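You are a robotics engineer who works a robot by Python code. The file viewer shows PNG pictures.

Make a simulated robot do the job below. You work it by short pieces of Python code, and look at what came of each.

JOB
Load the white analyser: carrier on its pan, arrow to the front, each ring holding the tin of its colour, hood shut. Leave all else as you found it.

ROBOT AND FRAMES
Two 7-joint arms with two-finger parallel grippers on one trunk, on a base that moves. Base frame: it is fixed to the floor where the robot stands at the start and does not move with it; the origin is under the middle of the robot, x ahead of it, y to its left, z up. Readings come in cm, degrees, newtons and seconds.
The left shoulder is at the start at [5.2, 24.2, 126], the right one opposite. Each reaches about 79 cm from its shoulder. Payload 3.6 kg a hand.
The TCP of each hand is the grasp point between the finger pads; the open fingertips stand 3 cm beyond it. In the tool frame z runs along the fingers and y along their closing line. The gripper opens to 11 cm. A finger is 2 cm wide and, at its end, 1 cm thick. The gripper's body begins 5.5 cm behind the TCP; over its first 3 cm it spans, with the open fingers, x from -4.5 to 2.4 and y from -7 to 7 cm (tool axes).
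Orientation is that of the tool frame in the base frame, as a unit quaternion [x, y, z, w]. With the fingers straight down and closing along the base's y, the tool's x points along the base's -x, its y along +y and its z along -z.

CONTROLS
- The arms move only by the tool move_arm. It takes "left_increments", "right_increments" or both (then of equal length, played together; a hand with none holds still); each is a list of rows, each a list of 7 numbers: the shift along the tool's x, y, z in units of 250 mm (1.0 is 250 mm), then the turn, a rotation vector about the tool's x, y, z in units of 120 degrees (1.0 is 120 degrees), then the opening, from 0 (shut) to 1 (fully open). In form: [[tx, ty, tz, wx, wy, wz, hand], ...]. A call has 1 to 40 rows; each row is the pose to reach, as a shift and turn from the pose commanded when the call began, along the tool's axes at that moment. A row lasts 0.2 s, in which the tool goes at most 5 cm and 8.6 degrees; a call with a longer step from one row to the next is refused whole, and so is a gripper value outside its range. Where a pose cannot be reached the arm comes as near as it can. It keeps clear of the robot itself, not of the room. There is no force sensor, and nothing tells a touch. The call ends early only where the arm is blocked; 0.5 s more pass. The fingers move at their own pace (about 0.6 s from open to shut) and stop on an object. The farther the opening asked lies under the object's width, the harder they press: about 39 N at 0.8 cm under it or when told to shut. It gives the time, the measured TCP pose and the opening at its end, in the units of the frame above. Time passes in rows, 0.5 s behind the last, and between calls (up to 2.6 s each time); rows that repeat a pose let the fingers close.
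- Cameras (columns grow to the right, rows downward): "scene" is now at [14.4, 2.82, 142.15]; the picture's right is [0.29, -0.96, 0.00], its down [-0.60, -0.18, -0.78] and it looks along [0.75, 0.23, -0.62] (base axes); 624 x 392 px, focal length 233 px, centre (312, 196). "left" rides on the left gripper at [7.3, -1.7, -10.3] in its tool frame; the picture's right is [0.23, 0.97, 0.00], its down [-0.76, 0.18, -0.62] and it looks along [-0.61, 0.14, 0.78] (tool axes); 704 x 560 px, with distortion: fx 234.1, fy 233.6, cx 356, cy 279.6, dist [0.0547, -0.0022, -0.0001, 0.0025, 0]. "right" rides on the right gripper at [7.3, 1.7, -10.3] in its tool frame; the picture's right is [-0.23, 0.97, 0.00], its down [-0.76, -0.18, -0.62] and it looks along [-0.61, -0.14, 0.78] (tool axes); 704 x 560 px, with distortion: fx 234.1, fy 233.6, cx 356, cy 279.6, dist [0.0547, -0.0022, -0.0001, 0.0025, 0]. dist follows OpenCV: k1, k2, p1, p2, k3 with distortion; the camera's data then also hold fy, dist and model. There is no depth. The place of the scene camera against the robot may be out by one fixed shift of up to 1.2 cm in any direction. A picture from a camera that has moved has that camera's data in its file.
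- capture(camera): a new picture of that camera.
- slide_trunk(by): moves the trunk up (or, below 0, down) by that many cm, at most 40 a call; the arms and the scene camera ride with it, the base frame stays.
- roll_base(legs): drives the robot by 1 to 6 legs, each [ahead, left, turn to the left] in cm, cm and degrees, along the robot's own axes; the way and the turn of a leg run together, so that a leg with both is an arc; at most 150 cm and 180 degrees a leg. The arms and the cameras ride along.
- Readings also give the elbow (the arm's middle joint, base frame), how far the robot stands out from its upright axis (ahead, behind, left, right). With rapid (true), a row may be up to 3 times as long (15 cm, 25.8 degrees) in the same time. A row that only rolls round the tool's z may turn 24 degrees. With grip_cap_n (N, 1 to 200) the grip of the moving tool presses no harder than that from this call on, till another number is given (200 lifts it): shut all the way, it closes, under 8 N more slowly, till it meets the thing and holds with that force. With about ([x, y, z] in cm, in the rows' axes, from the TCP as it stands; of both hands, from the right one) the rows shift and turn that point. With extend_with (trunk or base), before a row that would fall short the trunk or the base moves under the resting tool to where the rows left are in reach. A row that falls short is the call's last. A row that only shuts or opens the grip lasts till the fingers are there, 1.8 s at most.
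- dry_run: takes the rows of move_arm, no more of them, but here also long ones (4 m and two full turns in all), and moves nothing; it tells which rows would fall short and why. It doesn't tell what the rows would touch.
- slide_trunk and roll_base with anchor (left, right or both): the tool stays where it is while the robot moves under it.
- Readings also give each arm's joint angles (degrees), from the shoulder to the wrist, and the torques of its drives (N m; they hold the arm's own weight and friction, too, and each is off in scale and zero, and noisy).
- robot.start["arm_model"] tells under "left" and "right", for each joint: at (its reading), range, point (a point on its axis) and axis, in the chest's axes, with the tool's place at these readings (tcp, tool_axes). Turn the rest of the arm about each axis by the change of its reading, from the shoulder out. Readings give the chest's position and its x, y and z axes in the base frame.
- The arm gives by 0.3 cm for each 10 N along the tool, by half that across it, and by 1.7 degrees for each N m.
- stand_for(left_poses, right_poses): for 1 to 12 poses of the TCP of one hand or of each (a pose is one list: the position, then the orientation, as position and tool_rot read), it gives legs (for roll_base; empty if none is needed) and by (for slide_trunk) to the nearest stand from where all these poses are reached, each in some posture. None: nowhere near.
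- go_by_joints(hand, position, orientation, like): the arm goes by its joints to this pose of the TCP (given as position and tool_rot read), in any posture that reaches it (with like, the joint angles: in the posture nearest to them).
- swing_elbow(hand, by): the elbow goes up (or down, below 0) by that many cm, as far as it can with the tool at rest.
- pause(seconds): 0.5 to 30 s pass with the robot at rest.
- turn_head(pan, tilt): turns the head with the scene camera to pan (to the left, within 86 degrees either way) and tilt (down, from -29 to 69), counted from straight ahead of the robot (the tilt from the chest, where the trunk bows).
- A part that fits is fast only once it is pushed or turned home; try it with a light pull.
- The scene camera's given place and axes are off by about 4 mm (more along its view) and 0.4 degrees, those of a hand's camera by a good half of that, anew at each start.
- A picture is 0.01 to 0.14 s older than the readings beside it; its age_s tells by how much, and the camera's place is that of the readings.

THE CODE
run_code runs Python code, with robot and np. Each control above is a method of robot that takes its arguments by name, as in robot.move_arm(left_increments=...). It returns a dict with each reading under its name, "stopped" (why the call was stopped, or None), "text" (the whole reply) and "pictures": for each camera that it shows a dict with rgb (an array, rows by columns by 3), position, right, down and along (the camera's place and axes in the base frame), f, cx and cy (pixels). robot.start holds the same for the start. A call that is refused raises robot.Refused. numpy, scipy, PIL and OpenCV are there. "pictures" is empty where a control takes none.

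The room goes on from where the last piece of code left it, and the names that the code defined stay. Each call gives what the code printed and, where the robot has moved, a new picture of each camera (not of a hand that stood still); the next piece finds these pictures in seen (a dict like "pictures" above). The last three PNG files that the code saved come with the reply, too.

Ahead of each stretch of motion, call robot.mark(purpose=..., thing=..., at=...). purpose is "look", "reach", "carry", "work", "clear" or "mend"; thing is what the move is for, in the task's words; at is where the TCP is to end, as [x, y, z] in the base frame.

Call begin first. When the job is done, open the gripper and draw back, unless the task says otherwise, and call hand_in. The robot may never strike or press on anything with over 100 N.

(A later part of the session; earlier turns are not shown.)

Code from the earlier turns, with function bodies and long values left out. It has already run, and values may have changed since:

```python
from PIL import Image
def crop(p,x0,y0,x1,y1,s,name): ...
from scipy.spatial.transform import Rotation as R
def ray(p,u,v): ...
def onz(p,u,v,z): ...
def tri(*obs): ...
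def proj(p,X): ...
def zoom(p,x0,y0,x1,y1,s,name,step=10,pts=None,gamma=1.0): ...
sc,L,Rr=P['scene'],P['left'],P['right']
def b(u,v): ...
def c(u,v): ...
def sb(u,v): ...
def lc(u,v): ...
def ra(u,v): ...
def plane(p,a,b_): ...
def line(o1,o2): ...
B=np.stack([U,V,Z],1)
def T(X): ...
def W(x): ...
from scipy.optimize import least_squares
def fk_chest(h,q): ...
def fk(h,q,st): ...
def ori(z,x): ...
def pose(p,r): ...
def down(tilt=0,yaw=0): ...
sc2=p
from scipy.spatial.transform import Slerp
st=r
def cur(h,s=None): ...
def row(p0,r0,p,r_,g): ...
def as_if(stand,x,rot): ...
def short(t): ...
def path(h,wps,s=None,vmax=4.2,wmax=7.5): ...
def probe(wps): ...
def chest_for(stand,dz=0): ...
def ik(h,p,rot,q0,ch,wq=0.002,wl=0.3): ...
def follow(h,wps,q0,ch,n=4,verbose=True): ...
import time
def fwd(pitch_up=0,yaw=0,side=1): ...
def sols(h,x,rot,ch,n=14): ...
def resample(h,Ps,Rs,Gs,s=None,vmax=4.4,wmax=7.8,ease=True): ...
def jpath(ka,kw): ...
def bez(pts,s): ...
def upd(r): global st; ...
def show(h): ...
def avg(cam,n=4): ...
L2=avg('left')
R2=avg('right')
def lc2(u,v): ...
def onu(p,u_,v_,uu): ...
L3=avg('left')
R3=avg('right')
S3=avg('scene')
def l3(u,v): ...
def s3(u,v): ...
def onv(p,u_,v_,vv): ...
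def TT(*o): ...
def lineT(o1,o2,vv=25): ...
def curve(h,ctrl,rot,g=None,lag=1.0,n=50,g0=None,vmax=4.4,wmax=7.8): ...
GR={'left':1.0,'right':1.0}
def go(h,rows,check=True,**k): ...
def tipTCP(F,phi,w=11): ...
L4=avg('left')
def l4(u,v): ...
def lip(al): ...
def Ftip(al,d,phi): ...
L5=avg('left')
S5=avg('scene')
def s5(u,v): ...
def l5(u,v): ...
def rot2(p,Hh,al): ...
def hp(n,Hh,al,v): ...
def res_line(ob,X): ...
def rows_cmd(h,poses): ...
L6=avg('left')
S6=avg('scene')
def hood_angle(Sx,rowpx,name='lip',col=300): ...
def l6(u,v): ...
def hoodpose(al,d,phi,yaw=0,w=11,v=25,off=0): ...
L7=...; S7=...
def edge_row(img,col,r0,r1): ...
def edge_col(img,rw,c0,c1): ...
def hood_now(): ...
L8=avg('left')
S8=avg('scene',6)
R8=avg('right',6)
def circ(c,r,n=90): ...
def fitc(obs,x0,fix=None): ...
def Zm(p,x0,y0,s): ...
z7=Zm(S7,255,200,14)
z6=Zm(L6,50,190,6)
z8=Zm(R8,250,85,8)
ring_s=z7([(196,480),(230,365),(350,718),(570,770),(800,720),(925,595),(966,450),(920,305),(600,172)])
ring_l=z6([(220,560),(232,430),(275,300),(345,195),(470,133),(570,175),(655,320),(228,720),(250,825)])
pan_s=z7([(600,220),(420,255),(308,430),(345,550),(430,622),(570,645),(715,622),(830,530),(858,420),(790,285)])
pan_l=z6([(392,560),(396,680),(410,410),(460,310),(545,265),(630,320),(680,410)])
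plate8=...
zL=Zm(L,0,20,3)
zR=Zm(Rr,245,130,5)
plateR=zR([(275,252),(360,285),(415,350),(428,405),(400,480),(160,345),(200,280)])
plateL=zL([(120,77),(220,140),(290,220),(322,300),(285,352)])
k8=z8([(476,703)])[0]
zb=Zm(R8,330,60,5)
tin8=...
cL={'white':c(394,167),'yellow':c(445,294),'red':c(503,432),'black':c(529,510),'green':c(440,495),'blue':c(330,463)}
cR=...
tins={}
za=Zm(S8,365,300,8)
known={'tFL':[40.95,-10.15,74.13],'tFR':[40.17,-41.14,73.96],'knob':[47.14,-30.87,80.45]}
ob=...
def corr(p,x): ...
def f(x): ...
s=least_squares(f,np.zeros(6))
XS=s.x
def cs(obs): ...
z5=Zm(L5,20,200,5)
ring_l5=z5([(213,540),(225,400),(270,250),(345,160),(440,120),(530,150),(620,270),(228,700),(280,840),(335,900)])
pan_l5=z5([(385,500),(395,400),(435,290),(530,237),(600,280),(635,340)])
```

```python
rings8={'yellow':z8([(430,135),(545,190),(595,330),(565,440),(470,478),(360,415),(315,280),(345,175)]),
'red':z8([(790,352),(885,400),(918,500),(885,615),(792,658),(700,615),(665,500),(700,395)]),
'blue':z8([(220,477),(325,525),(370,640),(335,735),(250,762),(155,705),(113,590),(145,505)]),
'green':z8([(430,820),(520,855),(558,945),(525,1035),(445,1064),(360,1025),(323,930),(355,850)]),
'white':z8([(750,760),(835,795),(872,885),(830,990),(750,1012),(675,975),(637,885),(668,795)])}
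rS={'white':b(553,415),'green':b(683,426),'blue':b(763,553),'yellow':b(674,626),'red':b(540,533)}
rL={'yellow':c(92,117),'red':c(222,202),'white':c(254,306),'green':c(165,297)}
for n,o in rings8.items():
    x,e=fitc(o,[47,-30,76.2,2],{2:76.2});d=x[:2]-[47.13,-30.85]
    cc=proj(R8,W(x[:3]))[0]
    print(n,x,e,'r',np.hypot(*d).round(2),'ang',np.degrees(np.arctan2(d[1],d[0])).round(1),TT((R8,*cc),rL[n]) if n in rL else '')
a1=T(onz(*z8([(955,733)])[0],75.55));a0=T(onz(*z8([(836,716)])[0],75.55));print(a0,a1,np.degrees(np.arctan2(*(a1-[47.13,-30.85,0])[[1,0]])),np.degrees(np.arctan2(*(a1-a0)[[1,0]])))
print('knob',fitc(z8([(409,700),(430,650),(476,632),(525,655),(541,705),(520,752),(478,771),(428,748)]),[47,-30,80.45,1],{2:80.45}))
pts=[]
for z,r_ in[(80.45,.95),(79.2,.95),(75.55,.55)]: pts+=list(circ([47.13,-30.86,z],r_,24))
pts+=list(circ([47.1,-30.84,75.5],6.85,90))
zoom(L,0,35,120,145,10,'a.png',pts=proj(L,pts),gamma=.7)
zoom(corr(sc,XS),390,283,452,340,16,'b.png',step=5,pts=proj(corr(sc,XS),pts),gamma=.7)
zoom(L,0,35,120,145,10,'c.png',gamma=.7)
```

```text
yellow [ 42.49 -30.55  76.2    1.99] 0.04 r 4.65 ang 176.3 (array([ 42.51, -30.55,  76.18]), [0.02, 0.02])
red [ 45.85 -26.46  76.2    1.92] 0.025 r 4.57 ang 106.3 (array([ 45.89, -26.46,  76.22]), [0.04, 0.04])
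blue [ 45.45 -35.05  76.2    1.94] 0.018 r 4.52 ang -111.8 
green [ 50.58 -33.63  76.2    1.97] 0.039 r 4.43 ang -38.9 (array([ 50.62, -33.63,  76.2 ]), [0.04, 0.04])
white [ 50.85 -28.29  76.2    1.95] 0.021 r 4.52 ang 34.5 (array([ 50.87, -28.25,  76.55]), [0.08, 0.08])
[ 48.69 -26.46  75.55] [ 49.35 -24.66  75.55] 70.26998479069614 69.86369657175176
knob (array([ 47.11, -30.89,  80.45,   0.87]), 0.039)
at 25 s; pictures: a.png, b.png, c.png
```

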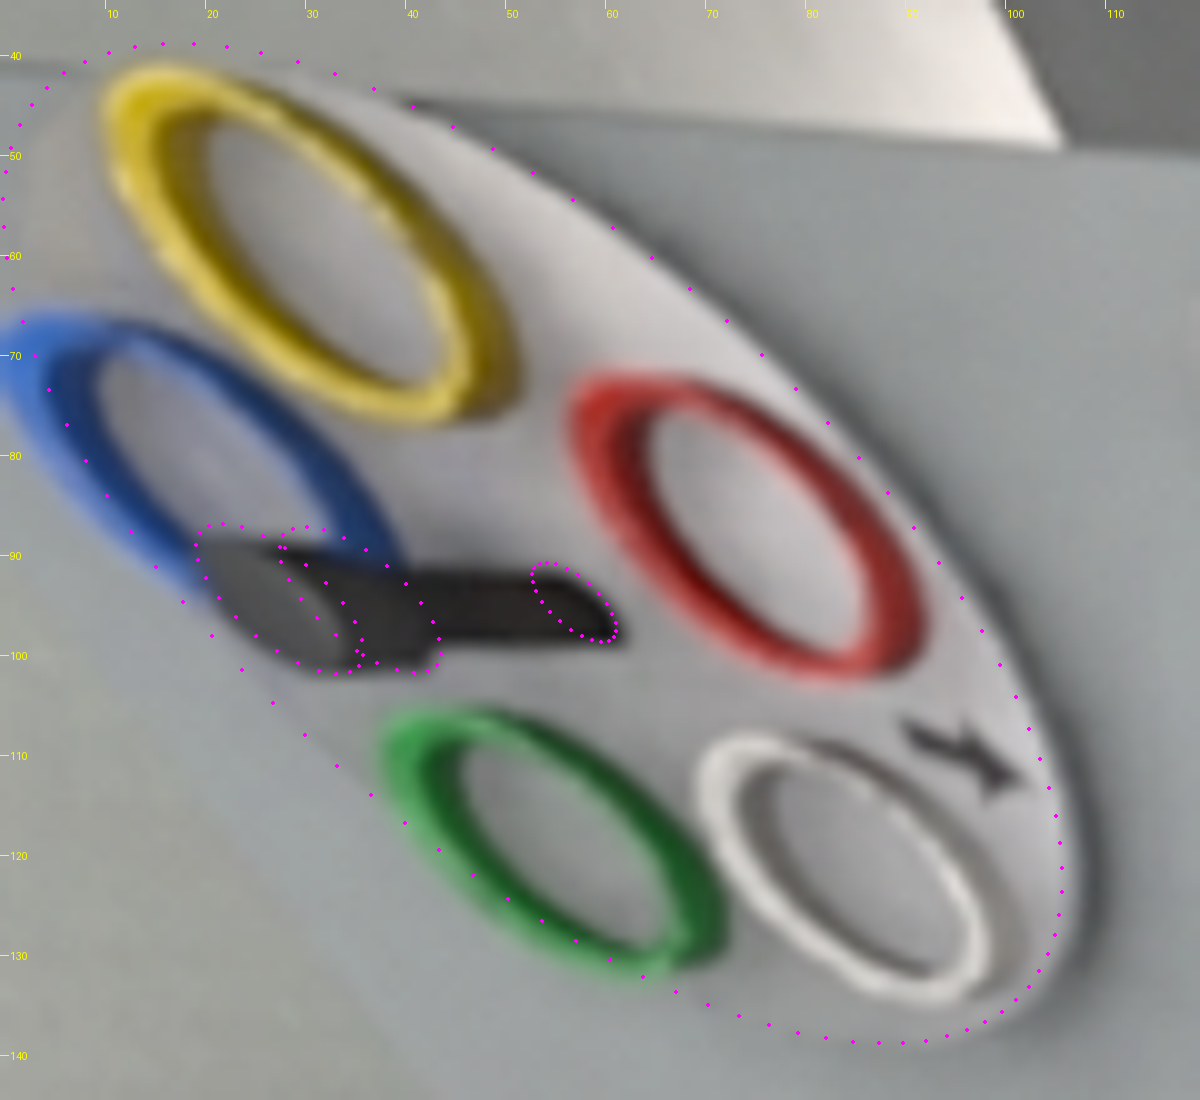

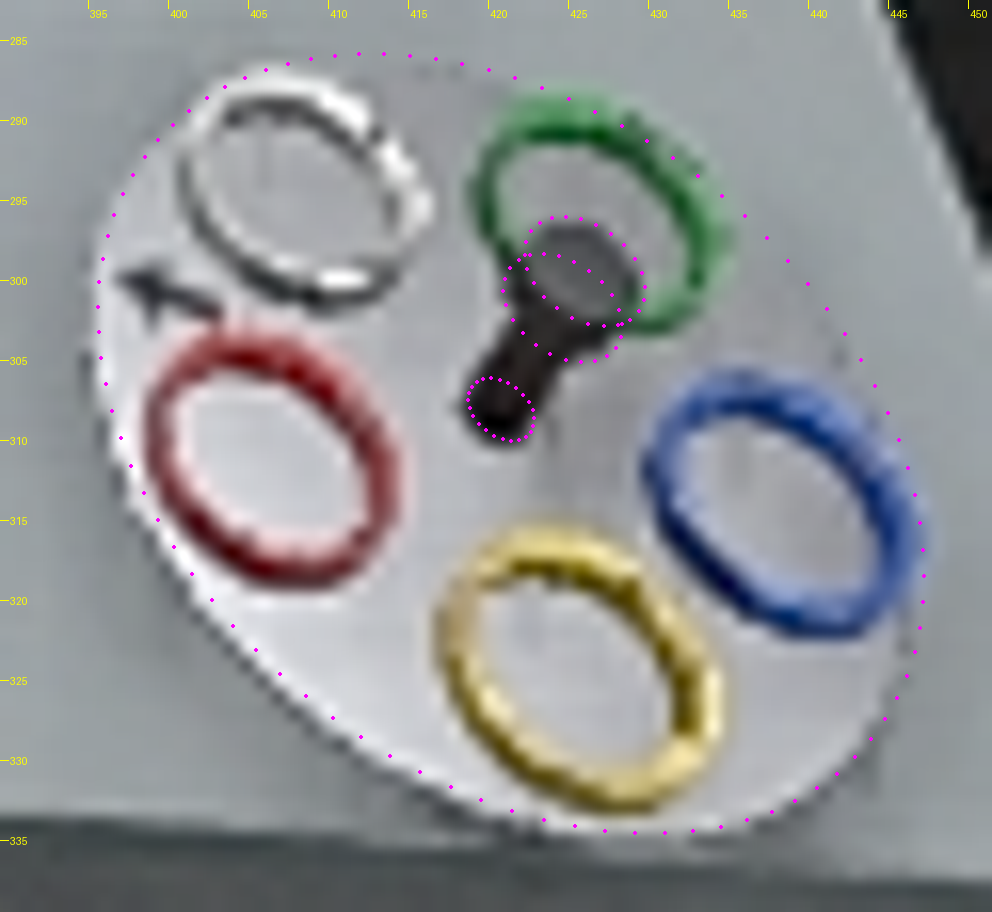

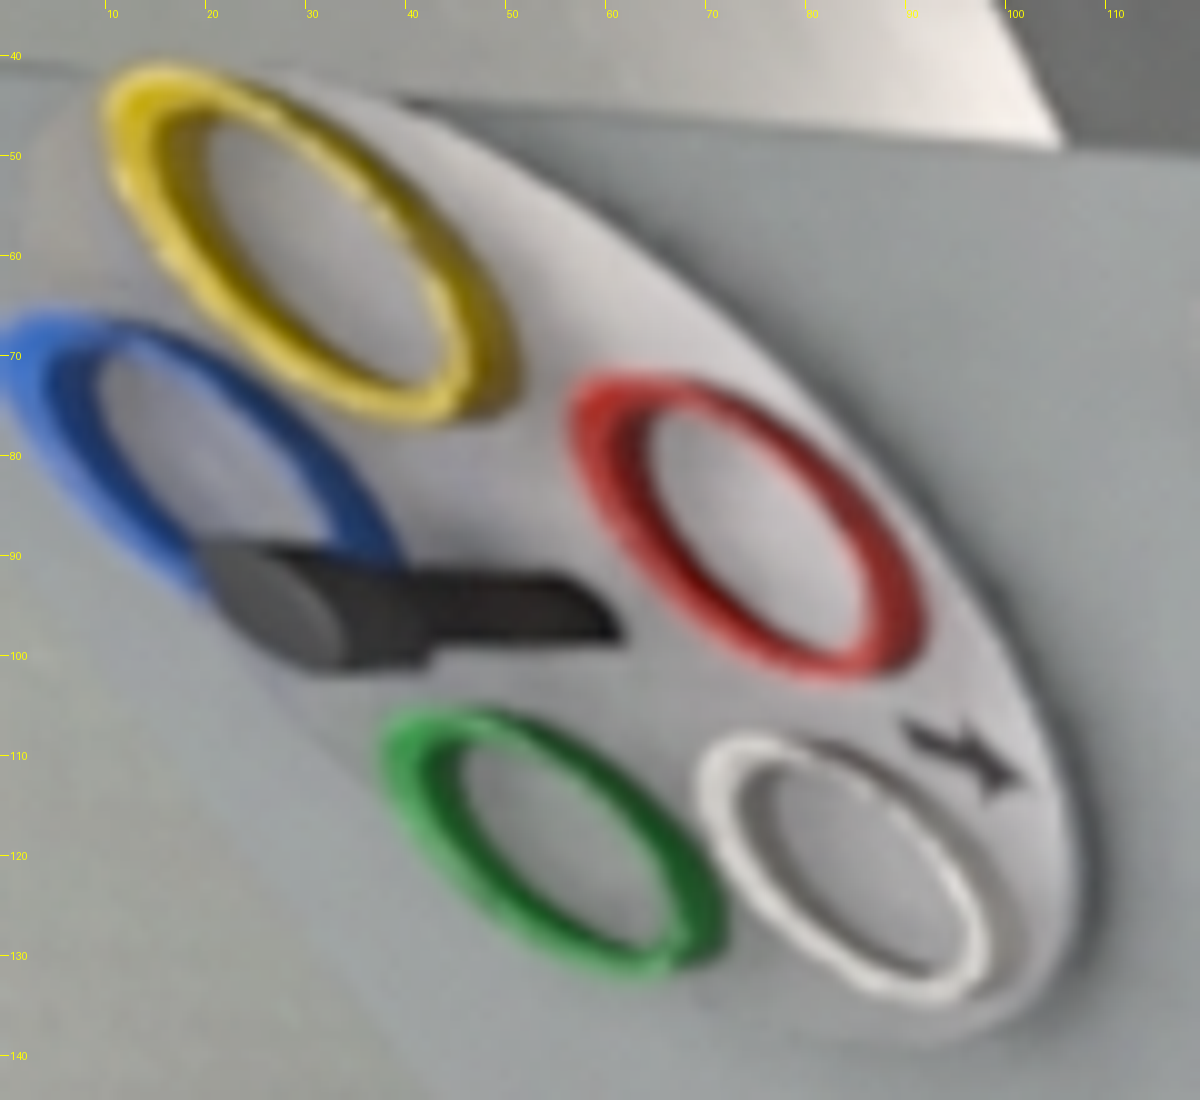

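```python
KN=np.array([47.12,-30.87,79.85]);PAN=np.array([82.55,10.72,90.93])
rg_=down(10,-68);zt=rg_.apply([0,0,1])@B
xg=KN-1.6*zt
rp_=down(10,42);xp=np.array([PAN[0],PAN[1],KN[2]+PAN[2]-74.1])-1.6*(rp_.apply([0,0,1])@B)
print(xg,xp)
follow('right',[('knob',xg,rg_),('up',xg+[2,0,10],rg_),('via',[60,-14,102],down(10,-10)),('over',xp+[0,0,3],rp_),('pan',xp,rp_)],st['right_joint angles'],st)
rows=curve('right',[xg+[0,0,10],xg+[0,0,5],xg],rg_,g=0.42,lag=1.35,vmax=3.2)
robot.mark(purpose='reach',thing='carrier',at=list(map(float,W(xg))))
if go('right',rows):
    R9=avg('right');zoom(R9,200,60,520,330,4,'a.png',pts=proj(R9,list(circ([47.12,-30.87,80.45],.87,24))+list(circ([47.1,-30.84,75.4],6.85,90))),gamma=.8)
```

```text
[ 47.0159204  -30.61239394  81.4256924 ] [82.34352681 10.5340907  98.2556924 ]
  knob     [ 13.  79. -68. 129.  49. -75. 157.] err 0.0/0.0 elbow [ 34. -47. 118.]
  up       [ -34.   56.   10.  143.   77. -117.  144.] err 0.0/0.0 elbow [ 23. -43. 111.]
  via      [  67.   56.  -73.  141.  107. -121.  132.] err 0.0/1.2 elbow [ 50. -41. 117.]
  over     [  81.    1.  -78.   61.  100. -101.   48.] err 0.0/0.0 elbow [ 62. -15. 119.]
  pan      [ 80.   1. -82.  59.  99. -95.  45.] err 0.0/0.0 elbow [ 62. -15. 118.]
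right [ 47.25 -30.61  81.45] z [ 0.06 -0.16 -0.99] x [-0.37  0.91 -0.17] w 4.59 q [42.4, 79.6, -99.6, 128.6, 48.0, -72.1, 161.1] tq [4.31, 6.93, 2.94, 4.81, -0.14, -0.09, 0.1] elb [ 36.58 -47.39 119.18]
at 28 s; pictures: scene, right, a.png
```

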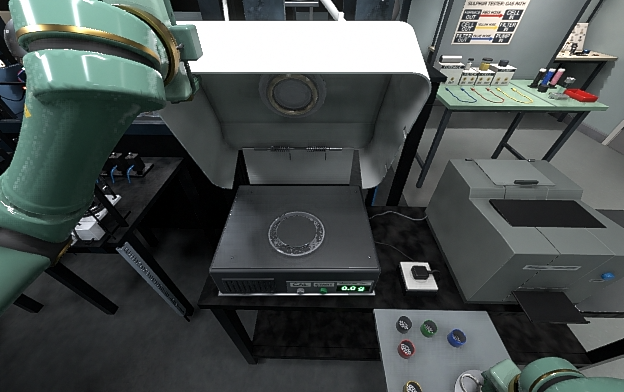

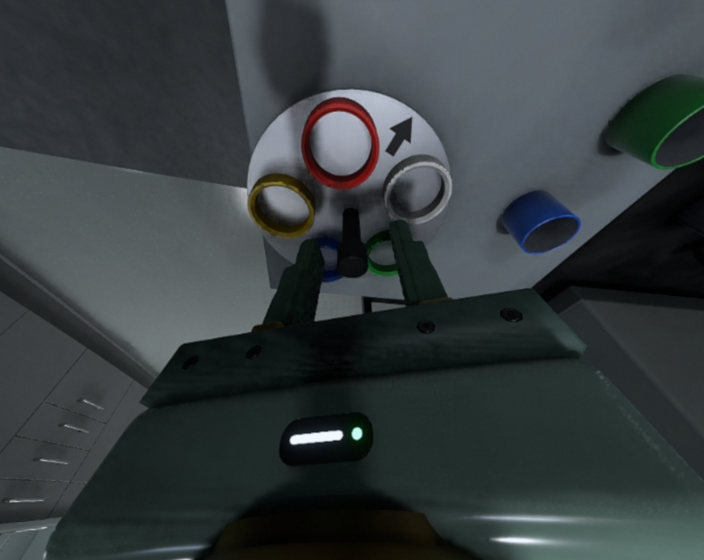

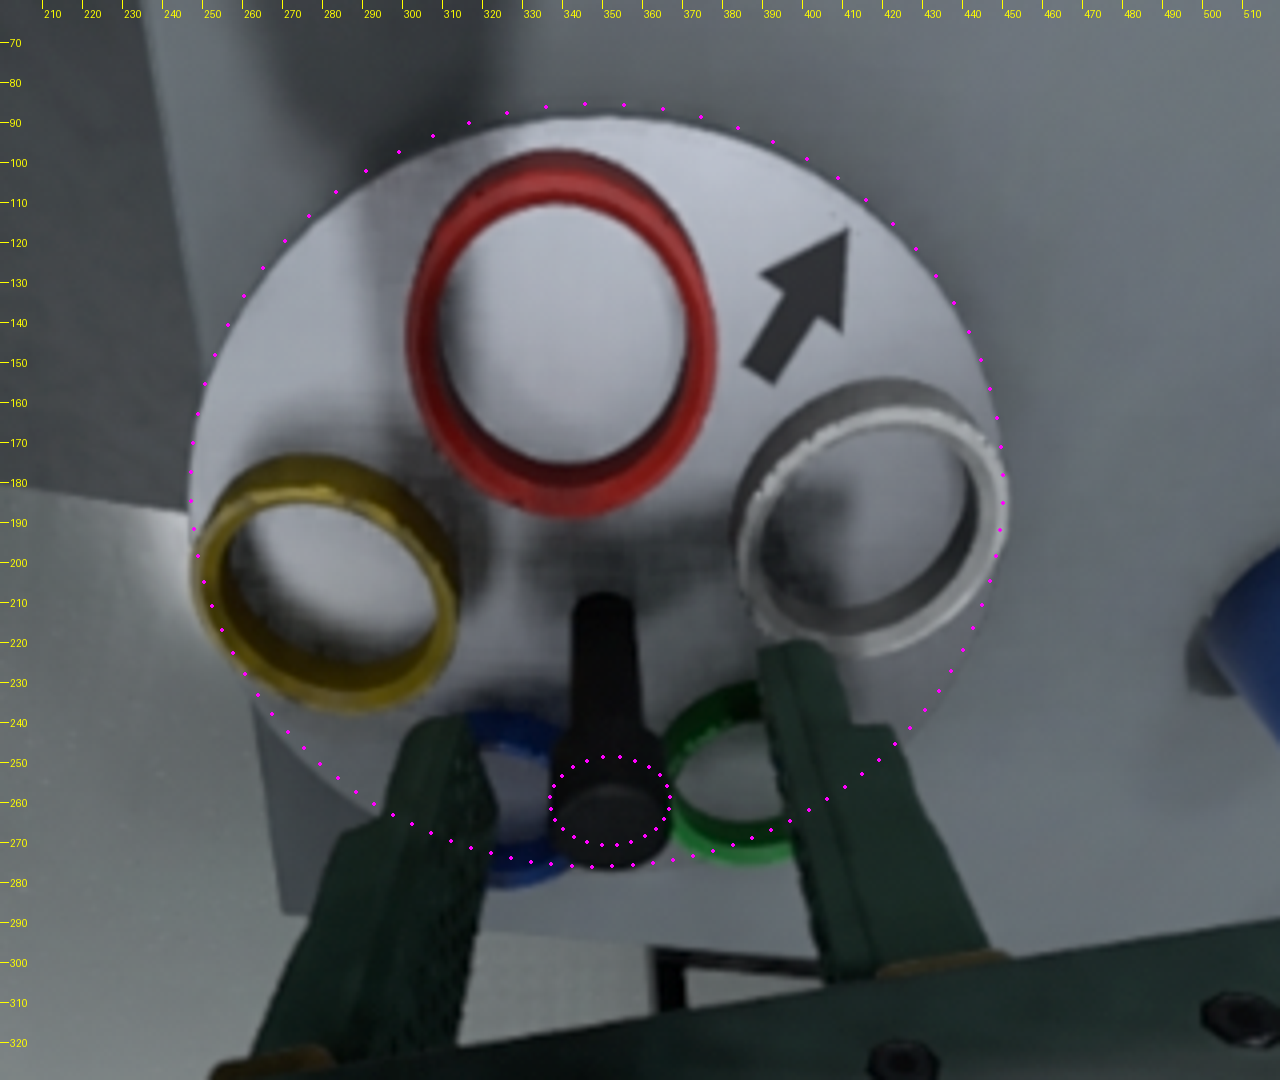

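```python
z9=Zm(R9,200,60,4)
plate9=z9([(600,116),(780,155),(910,245),(975,355),(400,162),(270,275),(205,410),(192,500),(300,770),(370,815),(975,640)])
print('plate',fitc(plate8+plate9,[47,-30,77,7.7]))
kn8=z8([(409,700),(430,650),(476,632),(525,655),(541,705),(520,752),(478,771),(428,748)])
kn9=z9([(551,828),(570,795),(610,784),(655,795),(673,826),(655,860),(612,871),(568,860)])
print('knob',fitc(kn8+kn9,[47,-30,80.45,1]))
print('arrow',TT(z8([(955,733)])[0],z9([(849,228)])[0]),TT(z8([(836,716)])[0],z9([(758,375)])[0]))
rings9={'red':z9([(560,185),(670,240),(708,350),(670,455),(565,502),(460,460),(415,345),(450,235)]),'white':z9([(895,415),(975,445),(1000,510),(965,600),(855,645),(775,620),(745,560),(790,465)]),'yellow':z9([(315,493),(410,530),(448,610),(420,680),(350,703),(250,665),(202,575),(235,510)])}
for n in rings9: print(n,fitc(rings8[n]+rings9[n],[47,-30,76.2,2]))
zoom(R9,490,60,704,270,5,'a.png',gamma=.7)
print('tray FR',TT((R8,222.5,125),z9([(281,914)])[0]))
```

```text
plate (array([ 47.09, -30.8 ,  75.93,   6.79]), 0.081)
knob (array([ 47.1 , -30.72,  81.15,   0.85]), 0.029)
arrow (array([ 49.3 , -24.64,  76.25]), [0.02, 0.02]) (array([ 48.64, -26.42,  76.26]), [0.0, 0.0])
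red (array([ 45.88, -26.4 ,  77.03,   1.87]), 0.029)
white (array([ 50.74, -28.15,  77.17,   1.87]), 0.05)
yellow (array([ 42.62, -30.41,  77.03,   1.9 ]), 0.062)
tray FR (array([ 40.43, -40.54,  75.17]), [0.04, 0.04])
at 28 s; pictures: a.png
```

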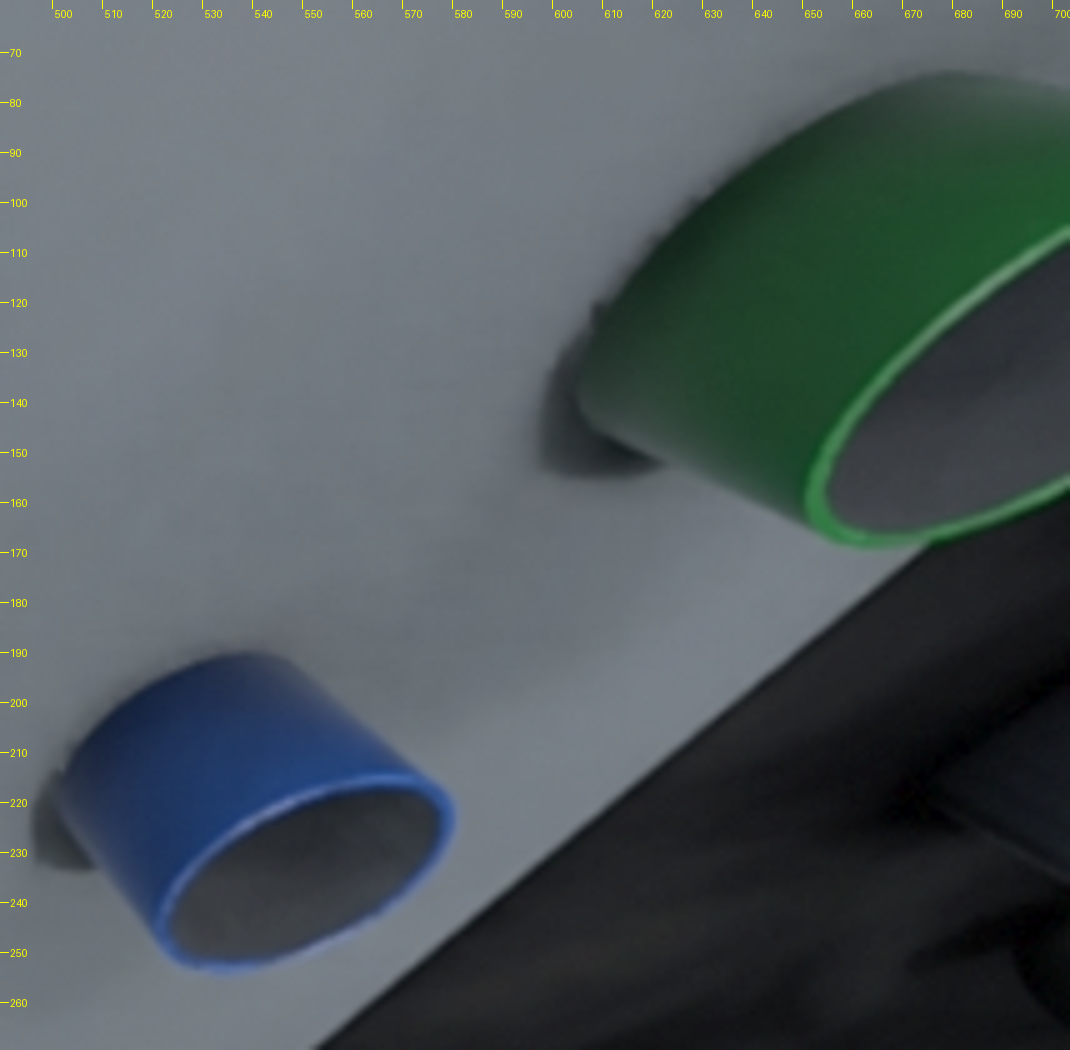

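```python
p,q=cur('right')
robot.mark(purpose='reach',thing='carrier',at=list(map(float,p)))
go('right',[[0,-0.15/25,0,0,0,0,0.2],[0,-0.15/25,0,0,0,0,0.0]],check=False,grip_cap_n=22)
R10=avg('right')
p,q=cur('right');x0=T(p)
kn_tool=q.inv().apply(W([47.1,-30.72,80.55])-p);kn_tool[1]=0;print(kn_tool)
rp_=R.from_rotvec([0,0,np.radians(110)])*q
xp=np.array([PAN[0],PAN[1],80.55+PAN[2]-75.1])-rp_.apply(kn_tool)@B
def spline_rows(h,pts,rots,g,vmax=3.8,wmax=7,base=None):
    "smooth spline through table-frame points with given orientations"
    from scipy.interpolate import PchipInterpolator,CubicSpline
    p0,r0=cur(h);Pp=np.array([p0]+[W(x) for x in pts]);Rs=R.concatenate([r0]+list(rots))
    d=np.r_[0,np.cumsum(np.sqrt(np.linalg.norm(np.diff(Pp,axis=0),axis=1))+1e-3)]
    tt=np.linspace(0,d[-1],160);Ps=PchipInterpolator(d,Pp@B)(tt)@B.T;sl=Slerp(d,Rs)
    Gs=np.interp(tt,d,[GR[h]]+list(g)) if np.ndim(g) else np.full(len(tt),g)
    return resample(h,list(Ps),[sl(t) for t in tt],Gs,vmax=vmax,wmax=wmax)
Yaw=lambda a:R.from_rotvec([0,0,np.radians(a)])
pts=[x0+[0.3,0,5],[53,-28,94],[61,-17,102],[73,-1,102.5],xp+[0,0,3.0]]
rots=[q,Yaw(22)*q,Yaw(52)*q,Yaw(88)*q,rp_]
rows=spline_rows('right',pts,rots,0.0)
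print(len(rows),robot.dry_run(right_increments=rows)['text'],xp)
```

```text
right [ 46.94 -30.8   81.45] z [ 0.07 -0.16 -0.99] x [-0.37  0.91 -0.17] w 1.73 q [42.1, 80.1, -99.6, 129.0, 47.3, -71.8, 161.2] tq [3.37, 6.39, 2.46, 4.28, 0.11, -0.02, 0.1] elb [ 36.29 -47.63 118.96]
[0.1713956  0.         0.88394526]
20 every row is in reach [82.56389528 10.73094348 97.28023488]
at 30 s; pictures: scene, right
```

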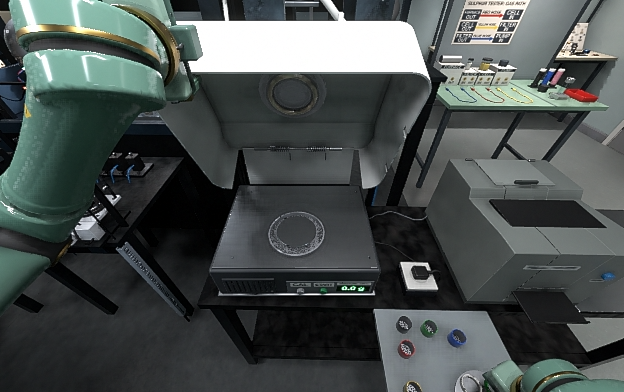

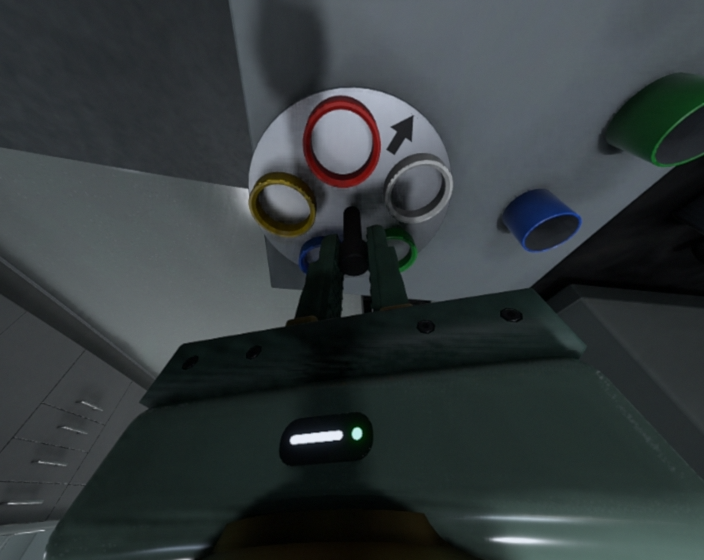

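```python
robot.mark(purpose='carry',thing='carrier',at=list(map(float,W(xp))))
if go('right',rows):
    R11=avg('right');S11=avg('scene');L11=avg('left')
    zoom(R11,200,30,520,300,4,'a.png',pts=proj(R11,list(circ([82.5,10.68,90.35],7.6,90))),gamma=.7)
    zoom(S11,240,170,360,300,8,'b.png',gamma=.7)
    print(hood_now())
```

```text
right [82.66 10.77 99.92] z [ 0.12  0.11 -0.99] x [-0.73 -0.66 -0.17] w 1.73 q [77.3, -1.5, -72.6, 57.8, 95.6, -103.3, 45.7] tq [20.07, -4.32, 5.56, 3.81, -0.03, 0.04, 0.08] elb [ 61.89 -13.85 117.18]
68.7
at 34 s; pictures: scene, right, a.png, b.png
```

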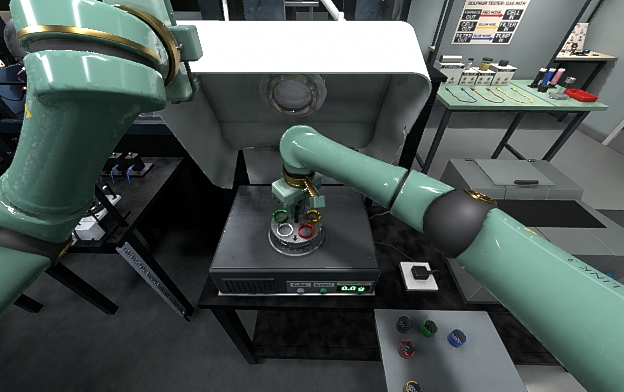

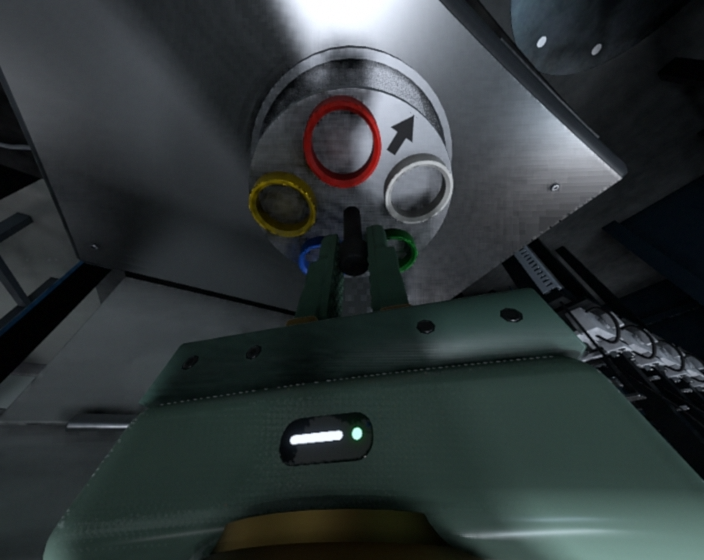

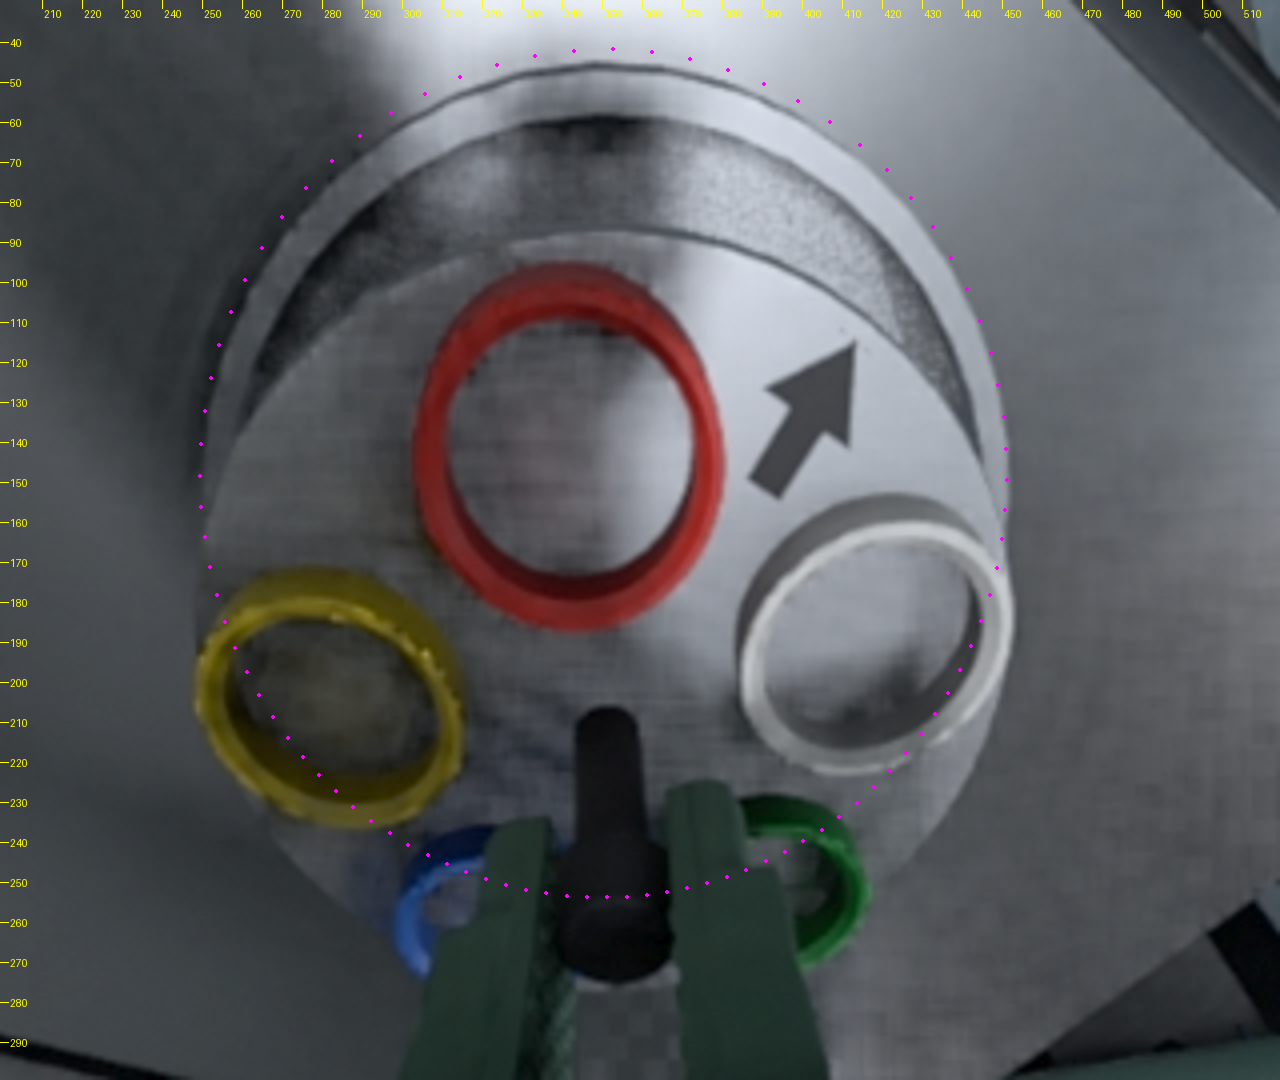

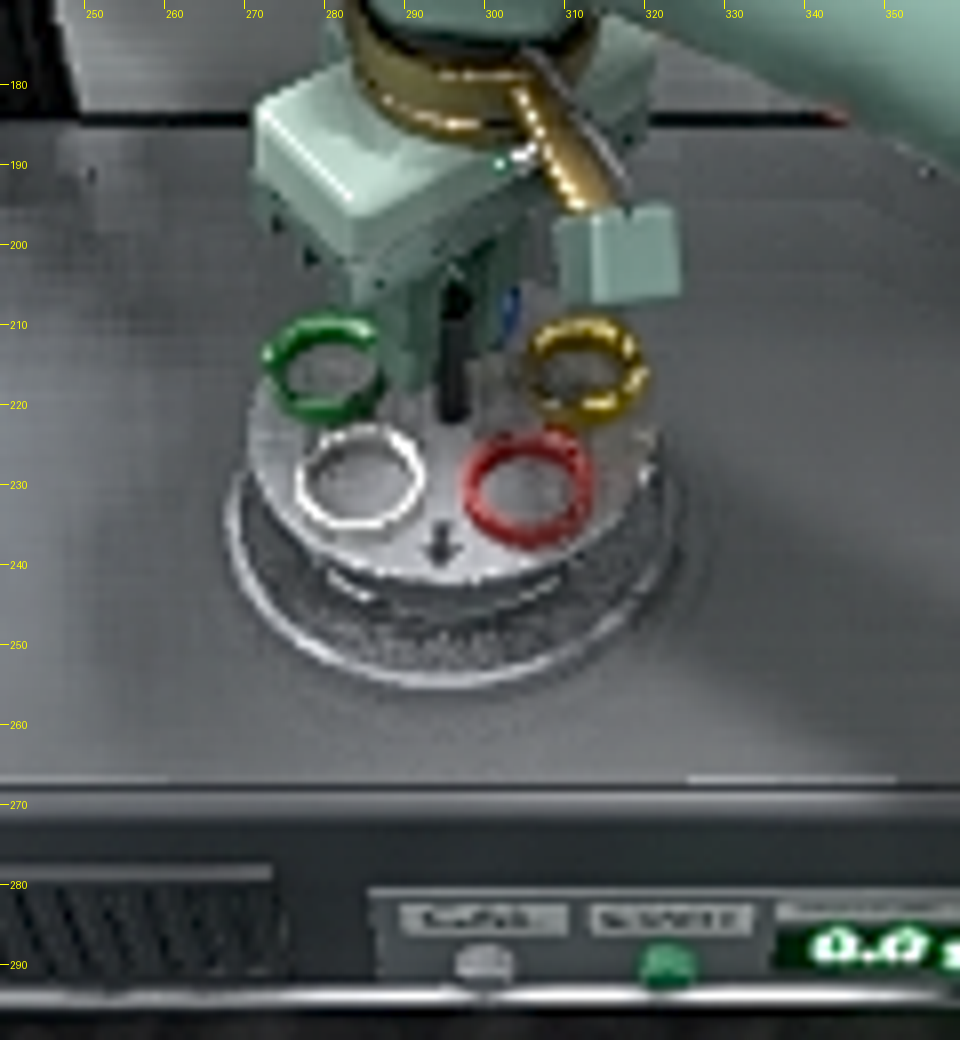

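```python
def blob(p,u,v,r=3):
    zoom(p,int(u)-12,int(v)-12,int(u)+12,int(v)+12,12,'t.png',step=4,gamma=.7);return Image.open('t.png').copy()
items=[(S8,251,191),(S8,355,191),(S8,232,257),(S8,369,257),(R11,555,187),(R11,96,246),(L5,110,71),(L6,136,76),(L7,43,355),(L8,36,326),(R11,627,173),(R11,80,262)]
sheet=Image.new('RGB',(290*4,290*3))
for i,it in enumerate(items): sheet.paste(blob(*it),(290*(i%4),290*(i//4)))
sheet.save('c.png')
zoom(R11,230,30,470,200,5,'a.png',gamma=.7)
Image.new('RGB',(8,8)).save('t.png');import os;os.remove('t.png')
```

```text
at 34 s; pictures: c.png, a.png
```

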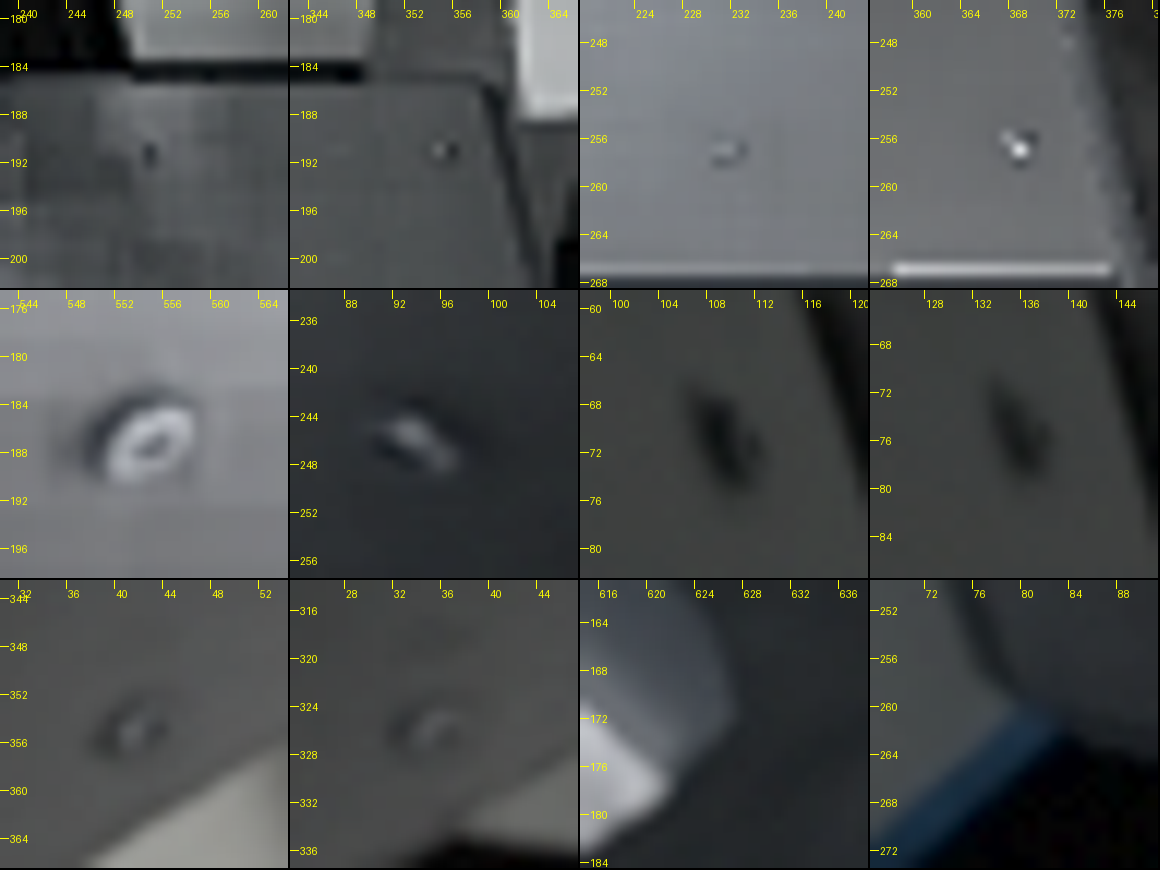

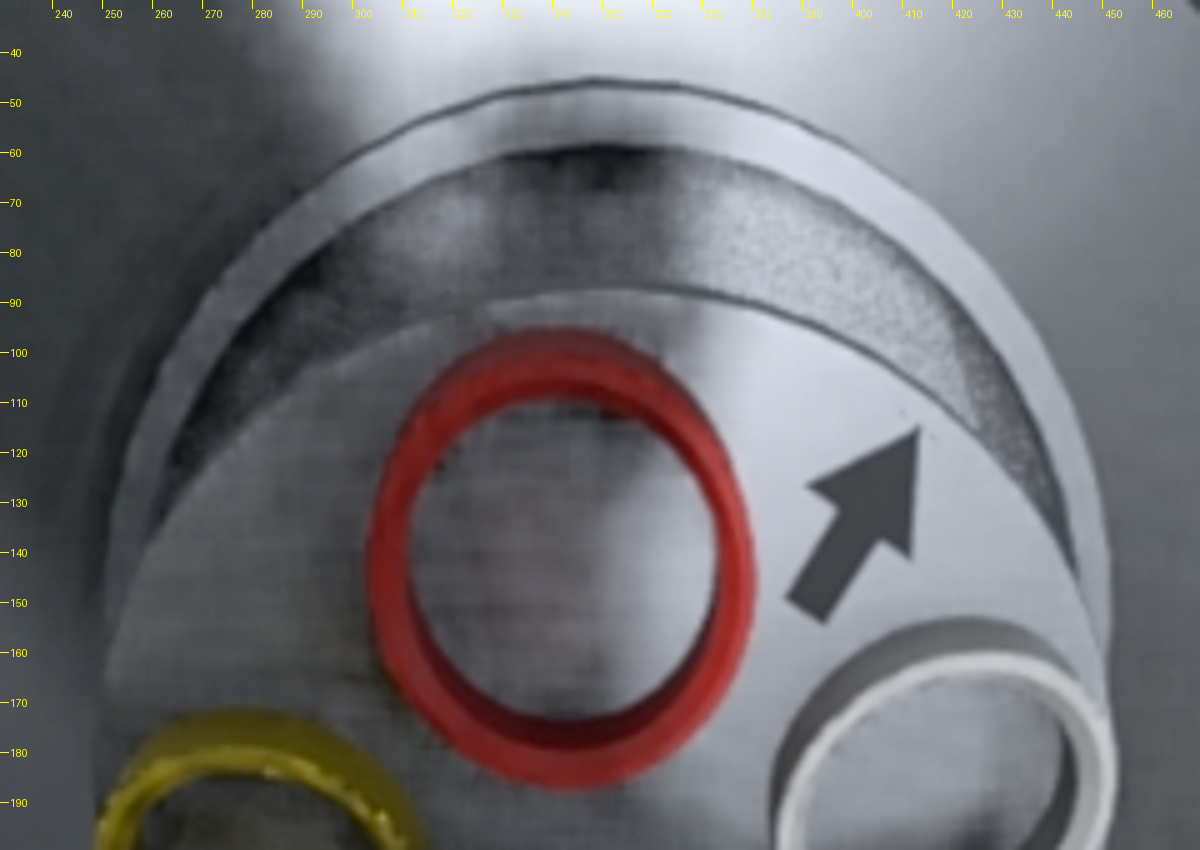

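```python
z11=Zm(R11,230,30,5);z11b=Zm(R11,200,30,4);zs11=Zm(S11,240,170,8)
CAM={}
for p_ in(sc,sc2,S3,S5,S6,S7,S8,S11): CAM[id(p_)]='scene'
for p_ in(L,L2,L3,L4,L5,L6,L7,L8,L11): CAM[id(p_)]='left'
for p_ in(Rr,R2,R3,R8,R9,R10,R11): CAM[id(p_)]='right'
OLD={id(p_) for p_ in(sc,sc2,L,L2,Rr,R2)}
PT={'tFL':[b(131,672),c(478,98),ra(604,46),(R8,493.5,47)],'tFR':[b(965,725),ra(50,356),(R8,222.5,125),z9([(281,914)])[0]],
'tBL':[b(103,104),ra(805,543),za([(72,73)])[0]],'tBR':[b(724,135),c(265,548),ra(341,737)],
'cal':[sb(489,617),lc(487,265),(L2,208.5,108.5),s3(678,830)],'start':[sb(577,619),lc(361,269),(L2,218,149),s3(792,830)],
'baseFL':[(L3,129,199),lc(952,237),s3(266,850),sb(180,629)],
'sBL':[(S8,250.2,191.2),(L5,110.3,71),(L6,136.5,75.3)],'sBR':[(S8,354.5,191),(R11,94.2,246.5),(L7,42,354.7),(L8,35.2,326)],'sFL':[(S8,231.2,256.8),(R11,555,187.2)],
'arrow':[z8([(955,733)])[0],z9([(849,228)])[0],ra(418,381),c(309,281)],'knobc':[ra(275,437),c(84,226),b(673,455),k8,z9([(612,827)])[0]],
'arrow11':[z11([(920,426)])[0],zs11([(441,570)])[0]]}
for n in tin8: PT['tin_'+n]=[cL[n],cR[n]]
for n,o in dict(white=b(243,550),yellow=b(243,407),red=b(241,243),black=b(248,146),green=b(384,167),blue=b(526,210)).items(): PT['tin_'+n].append(o)
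for n,o in dict(black=(324,181),green=(524,212),blue=(752,287),red=(342,372)).items(): PT['tin_'+n].append(za([o])[0])
zg=Zm(R9,490,60,5)
# circles: name -> (obs, centre key, radius offset key)
CI={'dr_mid':(ring_s+ring_l+ring_l5,'dr','r_drmid'),
'dr_out':(z11([(600,81),(750,105),(880,170),(1000,290),(1075,420),(1110,560),(420,125),(300,205),(200,320),(135,450),(108,570)]),'dr','r_drout'),
'dr_in':(z11([(600,143),(740,165),(860,230),(960,325),(1035,440),(1072,550),(440,180),(330,245),(240,335),(175,445)]),'dr','r_drin'),
'pan':(pan_s+pan_l+pan_l5,'pan','r_pan'),'plate':(plate8+plate9,'plate','r_plate'),'knob':(kn8+kn9,'knobc','r_knob'),
'plate11':(z11([(620,290),(780,315),(900,375),(1000,450),(1075,570),(440,318),(300,378),(200,470),(130,585)])+zs11([(248,440),(290,525),(370,572),(450,583),(550,560),(630,500),(655,440)]),'plate11','r_plate'),
'red11':(z11([(560,375),(680,425),(738,565),(690,710),(570,770),(440,720),(385,565),(430,430)])+zs11([(530,435),(588,480),(535,540),(470,490)]),'red11','r_ring'),
'white11':(z11b([(900,527),(975,552),(1000,620),(965,708),(855,760),(778,732),(750,672),(795,578)])+zs11([(365,431),(419,475),(358,527),(300,480)]),'white11','r_ring')}
for n in rings8: CI['ring_'+n]=(rings8[n]+rings9.get(n,[]),'ring_'+n,'r_ring')
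for n in('yellow','red','white','green'): PT['ring_'+n]=[rL[n]]
for n in tin8: CI['tin_'+n]=(tin8[n]+{'blue':zg([(370,778),(450,825),(400,890),(300,950),(220,968),(160,925),(205,855),(285,800)]),'green':zg([(1065,232),(950,305),(860,395),(815,490),(865,542),(960,530),(1060,485)])}.get(n,[]),'tin_'+n,'r_tin')
init={k:TT(*v)[0] for k,v in PT.items() if len(v)>1}
init.update(dr=[82.5,10.7,90.4],pan=[82.5,10.7,91],plate=[47.1,-30.8,76],plate11=[82.6,10.7,94.5],red11=[79,8,95.5],white11=[79,13.3,95.5])
for n in rings8: init['ring_'+n]=fitc(rings8[n],[47,-30,77,2],{2:77})[0][:3]
rad0=dict(r_drmid=7.4,r_drout=7.6,r_drin=7.1,r_pan=5.4,r_plate=6.8,r_knob=.85,r_ring=1.88,r_tin=1.55)
def und(o):
    p,u,v=o;d=ray(p,u,v)[1];A=np.stack([p['right'],p['down'],p['along']],1);dc=np.linalg.solve(A,d);return dc/dc[2]
def bundle(extra=None):
    keys=list(init);rk=list(rad0);cams=['scene','left','right']
    x0=np.concatenate([np.zeros(21),np.concatenate([init[k] for k in keys]),[rad0[k] for k in rk]])
    allobs=[(k,None,o) for k,v in PT.items() for o in v]+[(ck,rr,o) for n,(v,ck,rr) in CI.items() for o in v]
    pics={id(o[0]):o[0] for _,_,o in allobs};pid=list(pics)
    DC=np.array([und(o) for _,_,o in allobs]);IP=np.array([pid.index(id(o[0])) for _,_,o in allobs]);IK=np.array([keys.index(k) for k,_,_ in allobs])
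    isC=np.array([r_ is not None for _,r_,_ in allobs]);IR=np.array([rk.index(r_) if r_ else 0 for _,r_,_ in allobs])
    def f(x):
        X=x[21:21+3*len(keys)].reshape(-1,3);rr=x[21+3*len(keys):];Os=[];As=[]
        for i in pid:
            e=x[6*cams.index(CAM[i]):][:6];q=corr(pics[i],e);A=B.T@np.stack([q['right'],q['down'],q['along']],1);o=q['position']@B
            if i in OLD:
                Rz=R.from_rotvec([0,0,np.radians(x[20])]).as_matrix();o=Rz@o+[x[18],x[19],0];A=Rz@A
            Os.append(o);As.append(A)
        O=np.array(Os)[IP];A=np.array(As)[IP];Xo=X[IK]
        D=np.einsum('nij,nj->ni',A,DC);Pp=O+D*((Xo[:,2]-O[:,2])/D[:,2])[:,None];dd=Pp-Xo;dd[:,2]=0;nn=dd/(np.linalg.norm(dd,axis=1)[:,None]+1e-9)
        Xt=np.where(isC[:,None],Xo+nn*rr[IR][:,None],Xo)
        def pr(Y): cc=np.einsum('nji,nj->ni',A,Y-O);return cc[:,:2]/cc[:,2:]*234
        e=pr(Xt)-DC[:,:2]*234
        tg=pr(Xt+np.cross([0,0,1],nn)*.01)-pr(Xt);tg/=np.linalg.norm(tg,axis=1)[:,None]+1e-12
        ec=(e[:,0]*tg[:,1]-e[:,1]*tg[:,0])[isC]
        pri=np.concatenate([x[:3]/.7,x[3:6]/.4,x[6:9]/.25,x[9:12]/.25,x[12:15]/.25,x[15:18]/.25,x[18:20]/.3,x[20:21]/.3])
        g=lambda k:X[keys.index(k)]
        con=[(g('dr')-g('pan'))[:2]/.05,(g('plate')-g('knobc'))[:2]/.05,[(g('sBL')[2]-g('sBR')[2])/.03,(g('sBL')[2]-g('sFL')[2])/.03],[(g(k)[2]-g('tFL')[2])/.05 for k in('tFR','tBL','tBR')],
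          [(g('tin_'+n)[2]-g('tin_white')[2])/.03 for n in tin8],[(g('ring_'+n)[2]-g('ring_red')[2])/.03 for n in rings8],[(g('arrow')[2]-g('plate')[2])/.03,(g('arrow11')[2]-g('plate11')[2])/.05]]
        if extra: con+=extra(g)
        return np.concatenate([e[~isC].ravel()/.6,ec/.6,pri]+[np.array(c_) for c_ in con])
    s=least_squares(f,x0,loss='soft_l1',f_scale=1.5);x=s.x
    out={k:x[21+3*i:24+3*i].round(2) for i,k in enumerate(keys)};out.update({k:round(x[21+3*len(keys)+i],2) for i,k in enumerate(rk)})
    E={c_:x[6*i:6*i+6] for i,c_ in enumerate(cams)};print({k:v.round(2).tolist() for k,v in E.items()},x[18:21].round(2),'rms',np.sqrt(np.mean(s.fun**2)).round(2));return out,E
t=time.time();G,E=bundle();print(time.time()-t)
for k,v in G.items(): print(k,v)
p,q=cur('right');print(T(p),T(p+q.apply(kn_tool)))
```

```text
{'scene': [0.28, -0.02, 0.05, -0.55, 0.3, 0.04], 'left': [-0.3, -0.06, -0.12, 0.05, 0.04, 0.05], 'right': [-0.17, -0.13, -0.11, -0.22, 0.2, 0.21]} [ 0.02 -0.19  0.06] rms 0.81
6.2449047565460205
tFL [ 40.92 -10.27  74.66]
tFR [ 40.24 -40.91  74.68]
tBL [ 67.76 -10.76  74.66]
tBR [ 67.2  -41.79  74.66]
cal [70.59  9.49 79.39]
start [70.63  3.24 79.43]
baseFL [71.08 32.96 76.23]
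sBL [100.85  27.18  89.07]
sBR [100.9   -8.24  89.07]
sFL [75.25 27.15 89.06]
arrow [ 49.34 -24.66  75.73]
knobc [ 47.01 -30.79  80.96]
arrow11 [76.28 10.74 94.22]
tin_white [ 44.03 -14.5   77.97]
tin_yellow [ 49.79 -15.2   77.98]
tin_green [ 62.13 -23.29  77.97]
tin_blue [ 59.96 -29.35  77.97]
tin_black [ 63.   -17.28  77.96]
tin_red [ 57.62 -16.18  77.96]
dr [82.72 10.77 90.  ]
pan [82.77 10.79 90.6 ]
plate [ 47.03 -30.79  75.73]
plate11 [82.86 10.65 94.22]
red11 [79.21  8.06 94.93]
white11 [79.24 13.39 95.04]
ring_yellow [ 42.5  -30.46  76.81]
ring_red [ 45.8  -26.38  76.81]
ring_blue [ 45.41 -34.85  76.81]
ring_green [ 50.45 -33.46  76.8 ]
ring_white [ 50.77 -28.24  76.81]
r_drmid 7.6
r_drout 7.72
r_drin 7.26
r_pan 5.44
r_plate 6.83
r_knob 0.87
r_ring 1.9
r_tin 1.55
[82.66 10.77 99.92] [82.64 10.76 99.02]
at 34 s; pictures: none, as the robot has not moved
```

```python
def shift(h,dT,g=None,fr=(1,),rot=None):
    p,q=cur(h);g=GR[h] if g is None else g
    return [row(p,q,p+W(dT)*f_,q if rot is None else rot,g) for f_ in fr]
def disp(name='b.png'):
    Sx=avg('scene',3);zoom(Sx,250,190,380,300,8,name,gamma=.8);return Sx
p,q=cur('right')
robot.mark(purpose='carry',thing='carrier',at=list(map(float,p+W([-.05,.08,-2.6]))))
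go('right',shift('right',[-.05,.08,-2.55],fr=(.35,.7,.9,1)),check=False)
S12=disp();R12=avg('right');zoom(R12,200,30,520,300,4,'a.png',gamma=.7)
```

```text
right [82.65 10.9  97.55] z [ 0.12  0.11 -0.99] x [-0.73 -0.66 -0.17] w 1.73 q [75.1, -2.2, -73.2, 55.8, 92.5, -100.0, 43.3] tq [19.98, -4.01, 5.56, 4.27, -0.03, 0.07, 0.11] elb [ 61.3  -13.13 116.45]
at 36 s; pictures: scene, right, b.png, a.png
```

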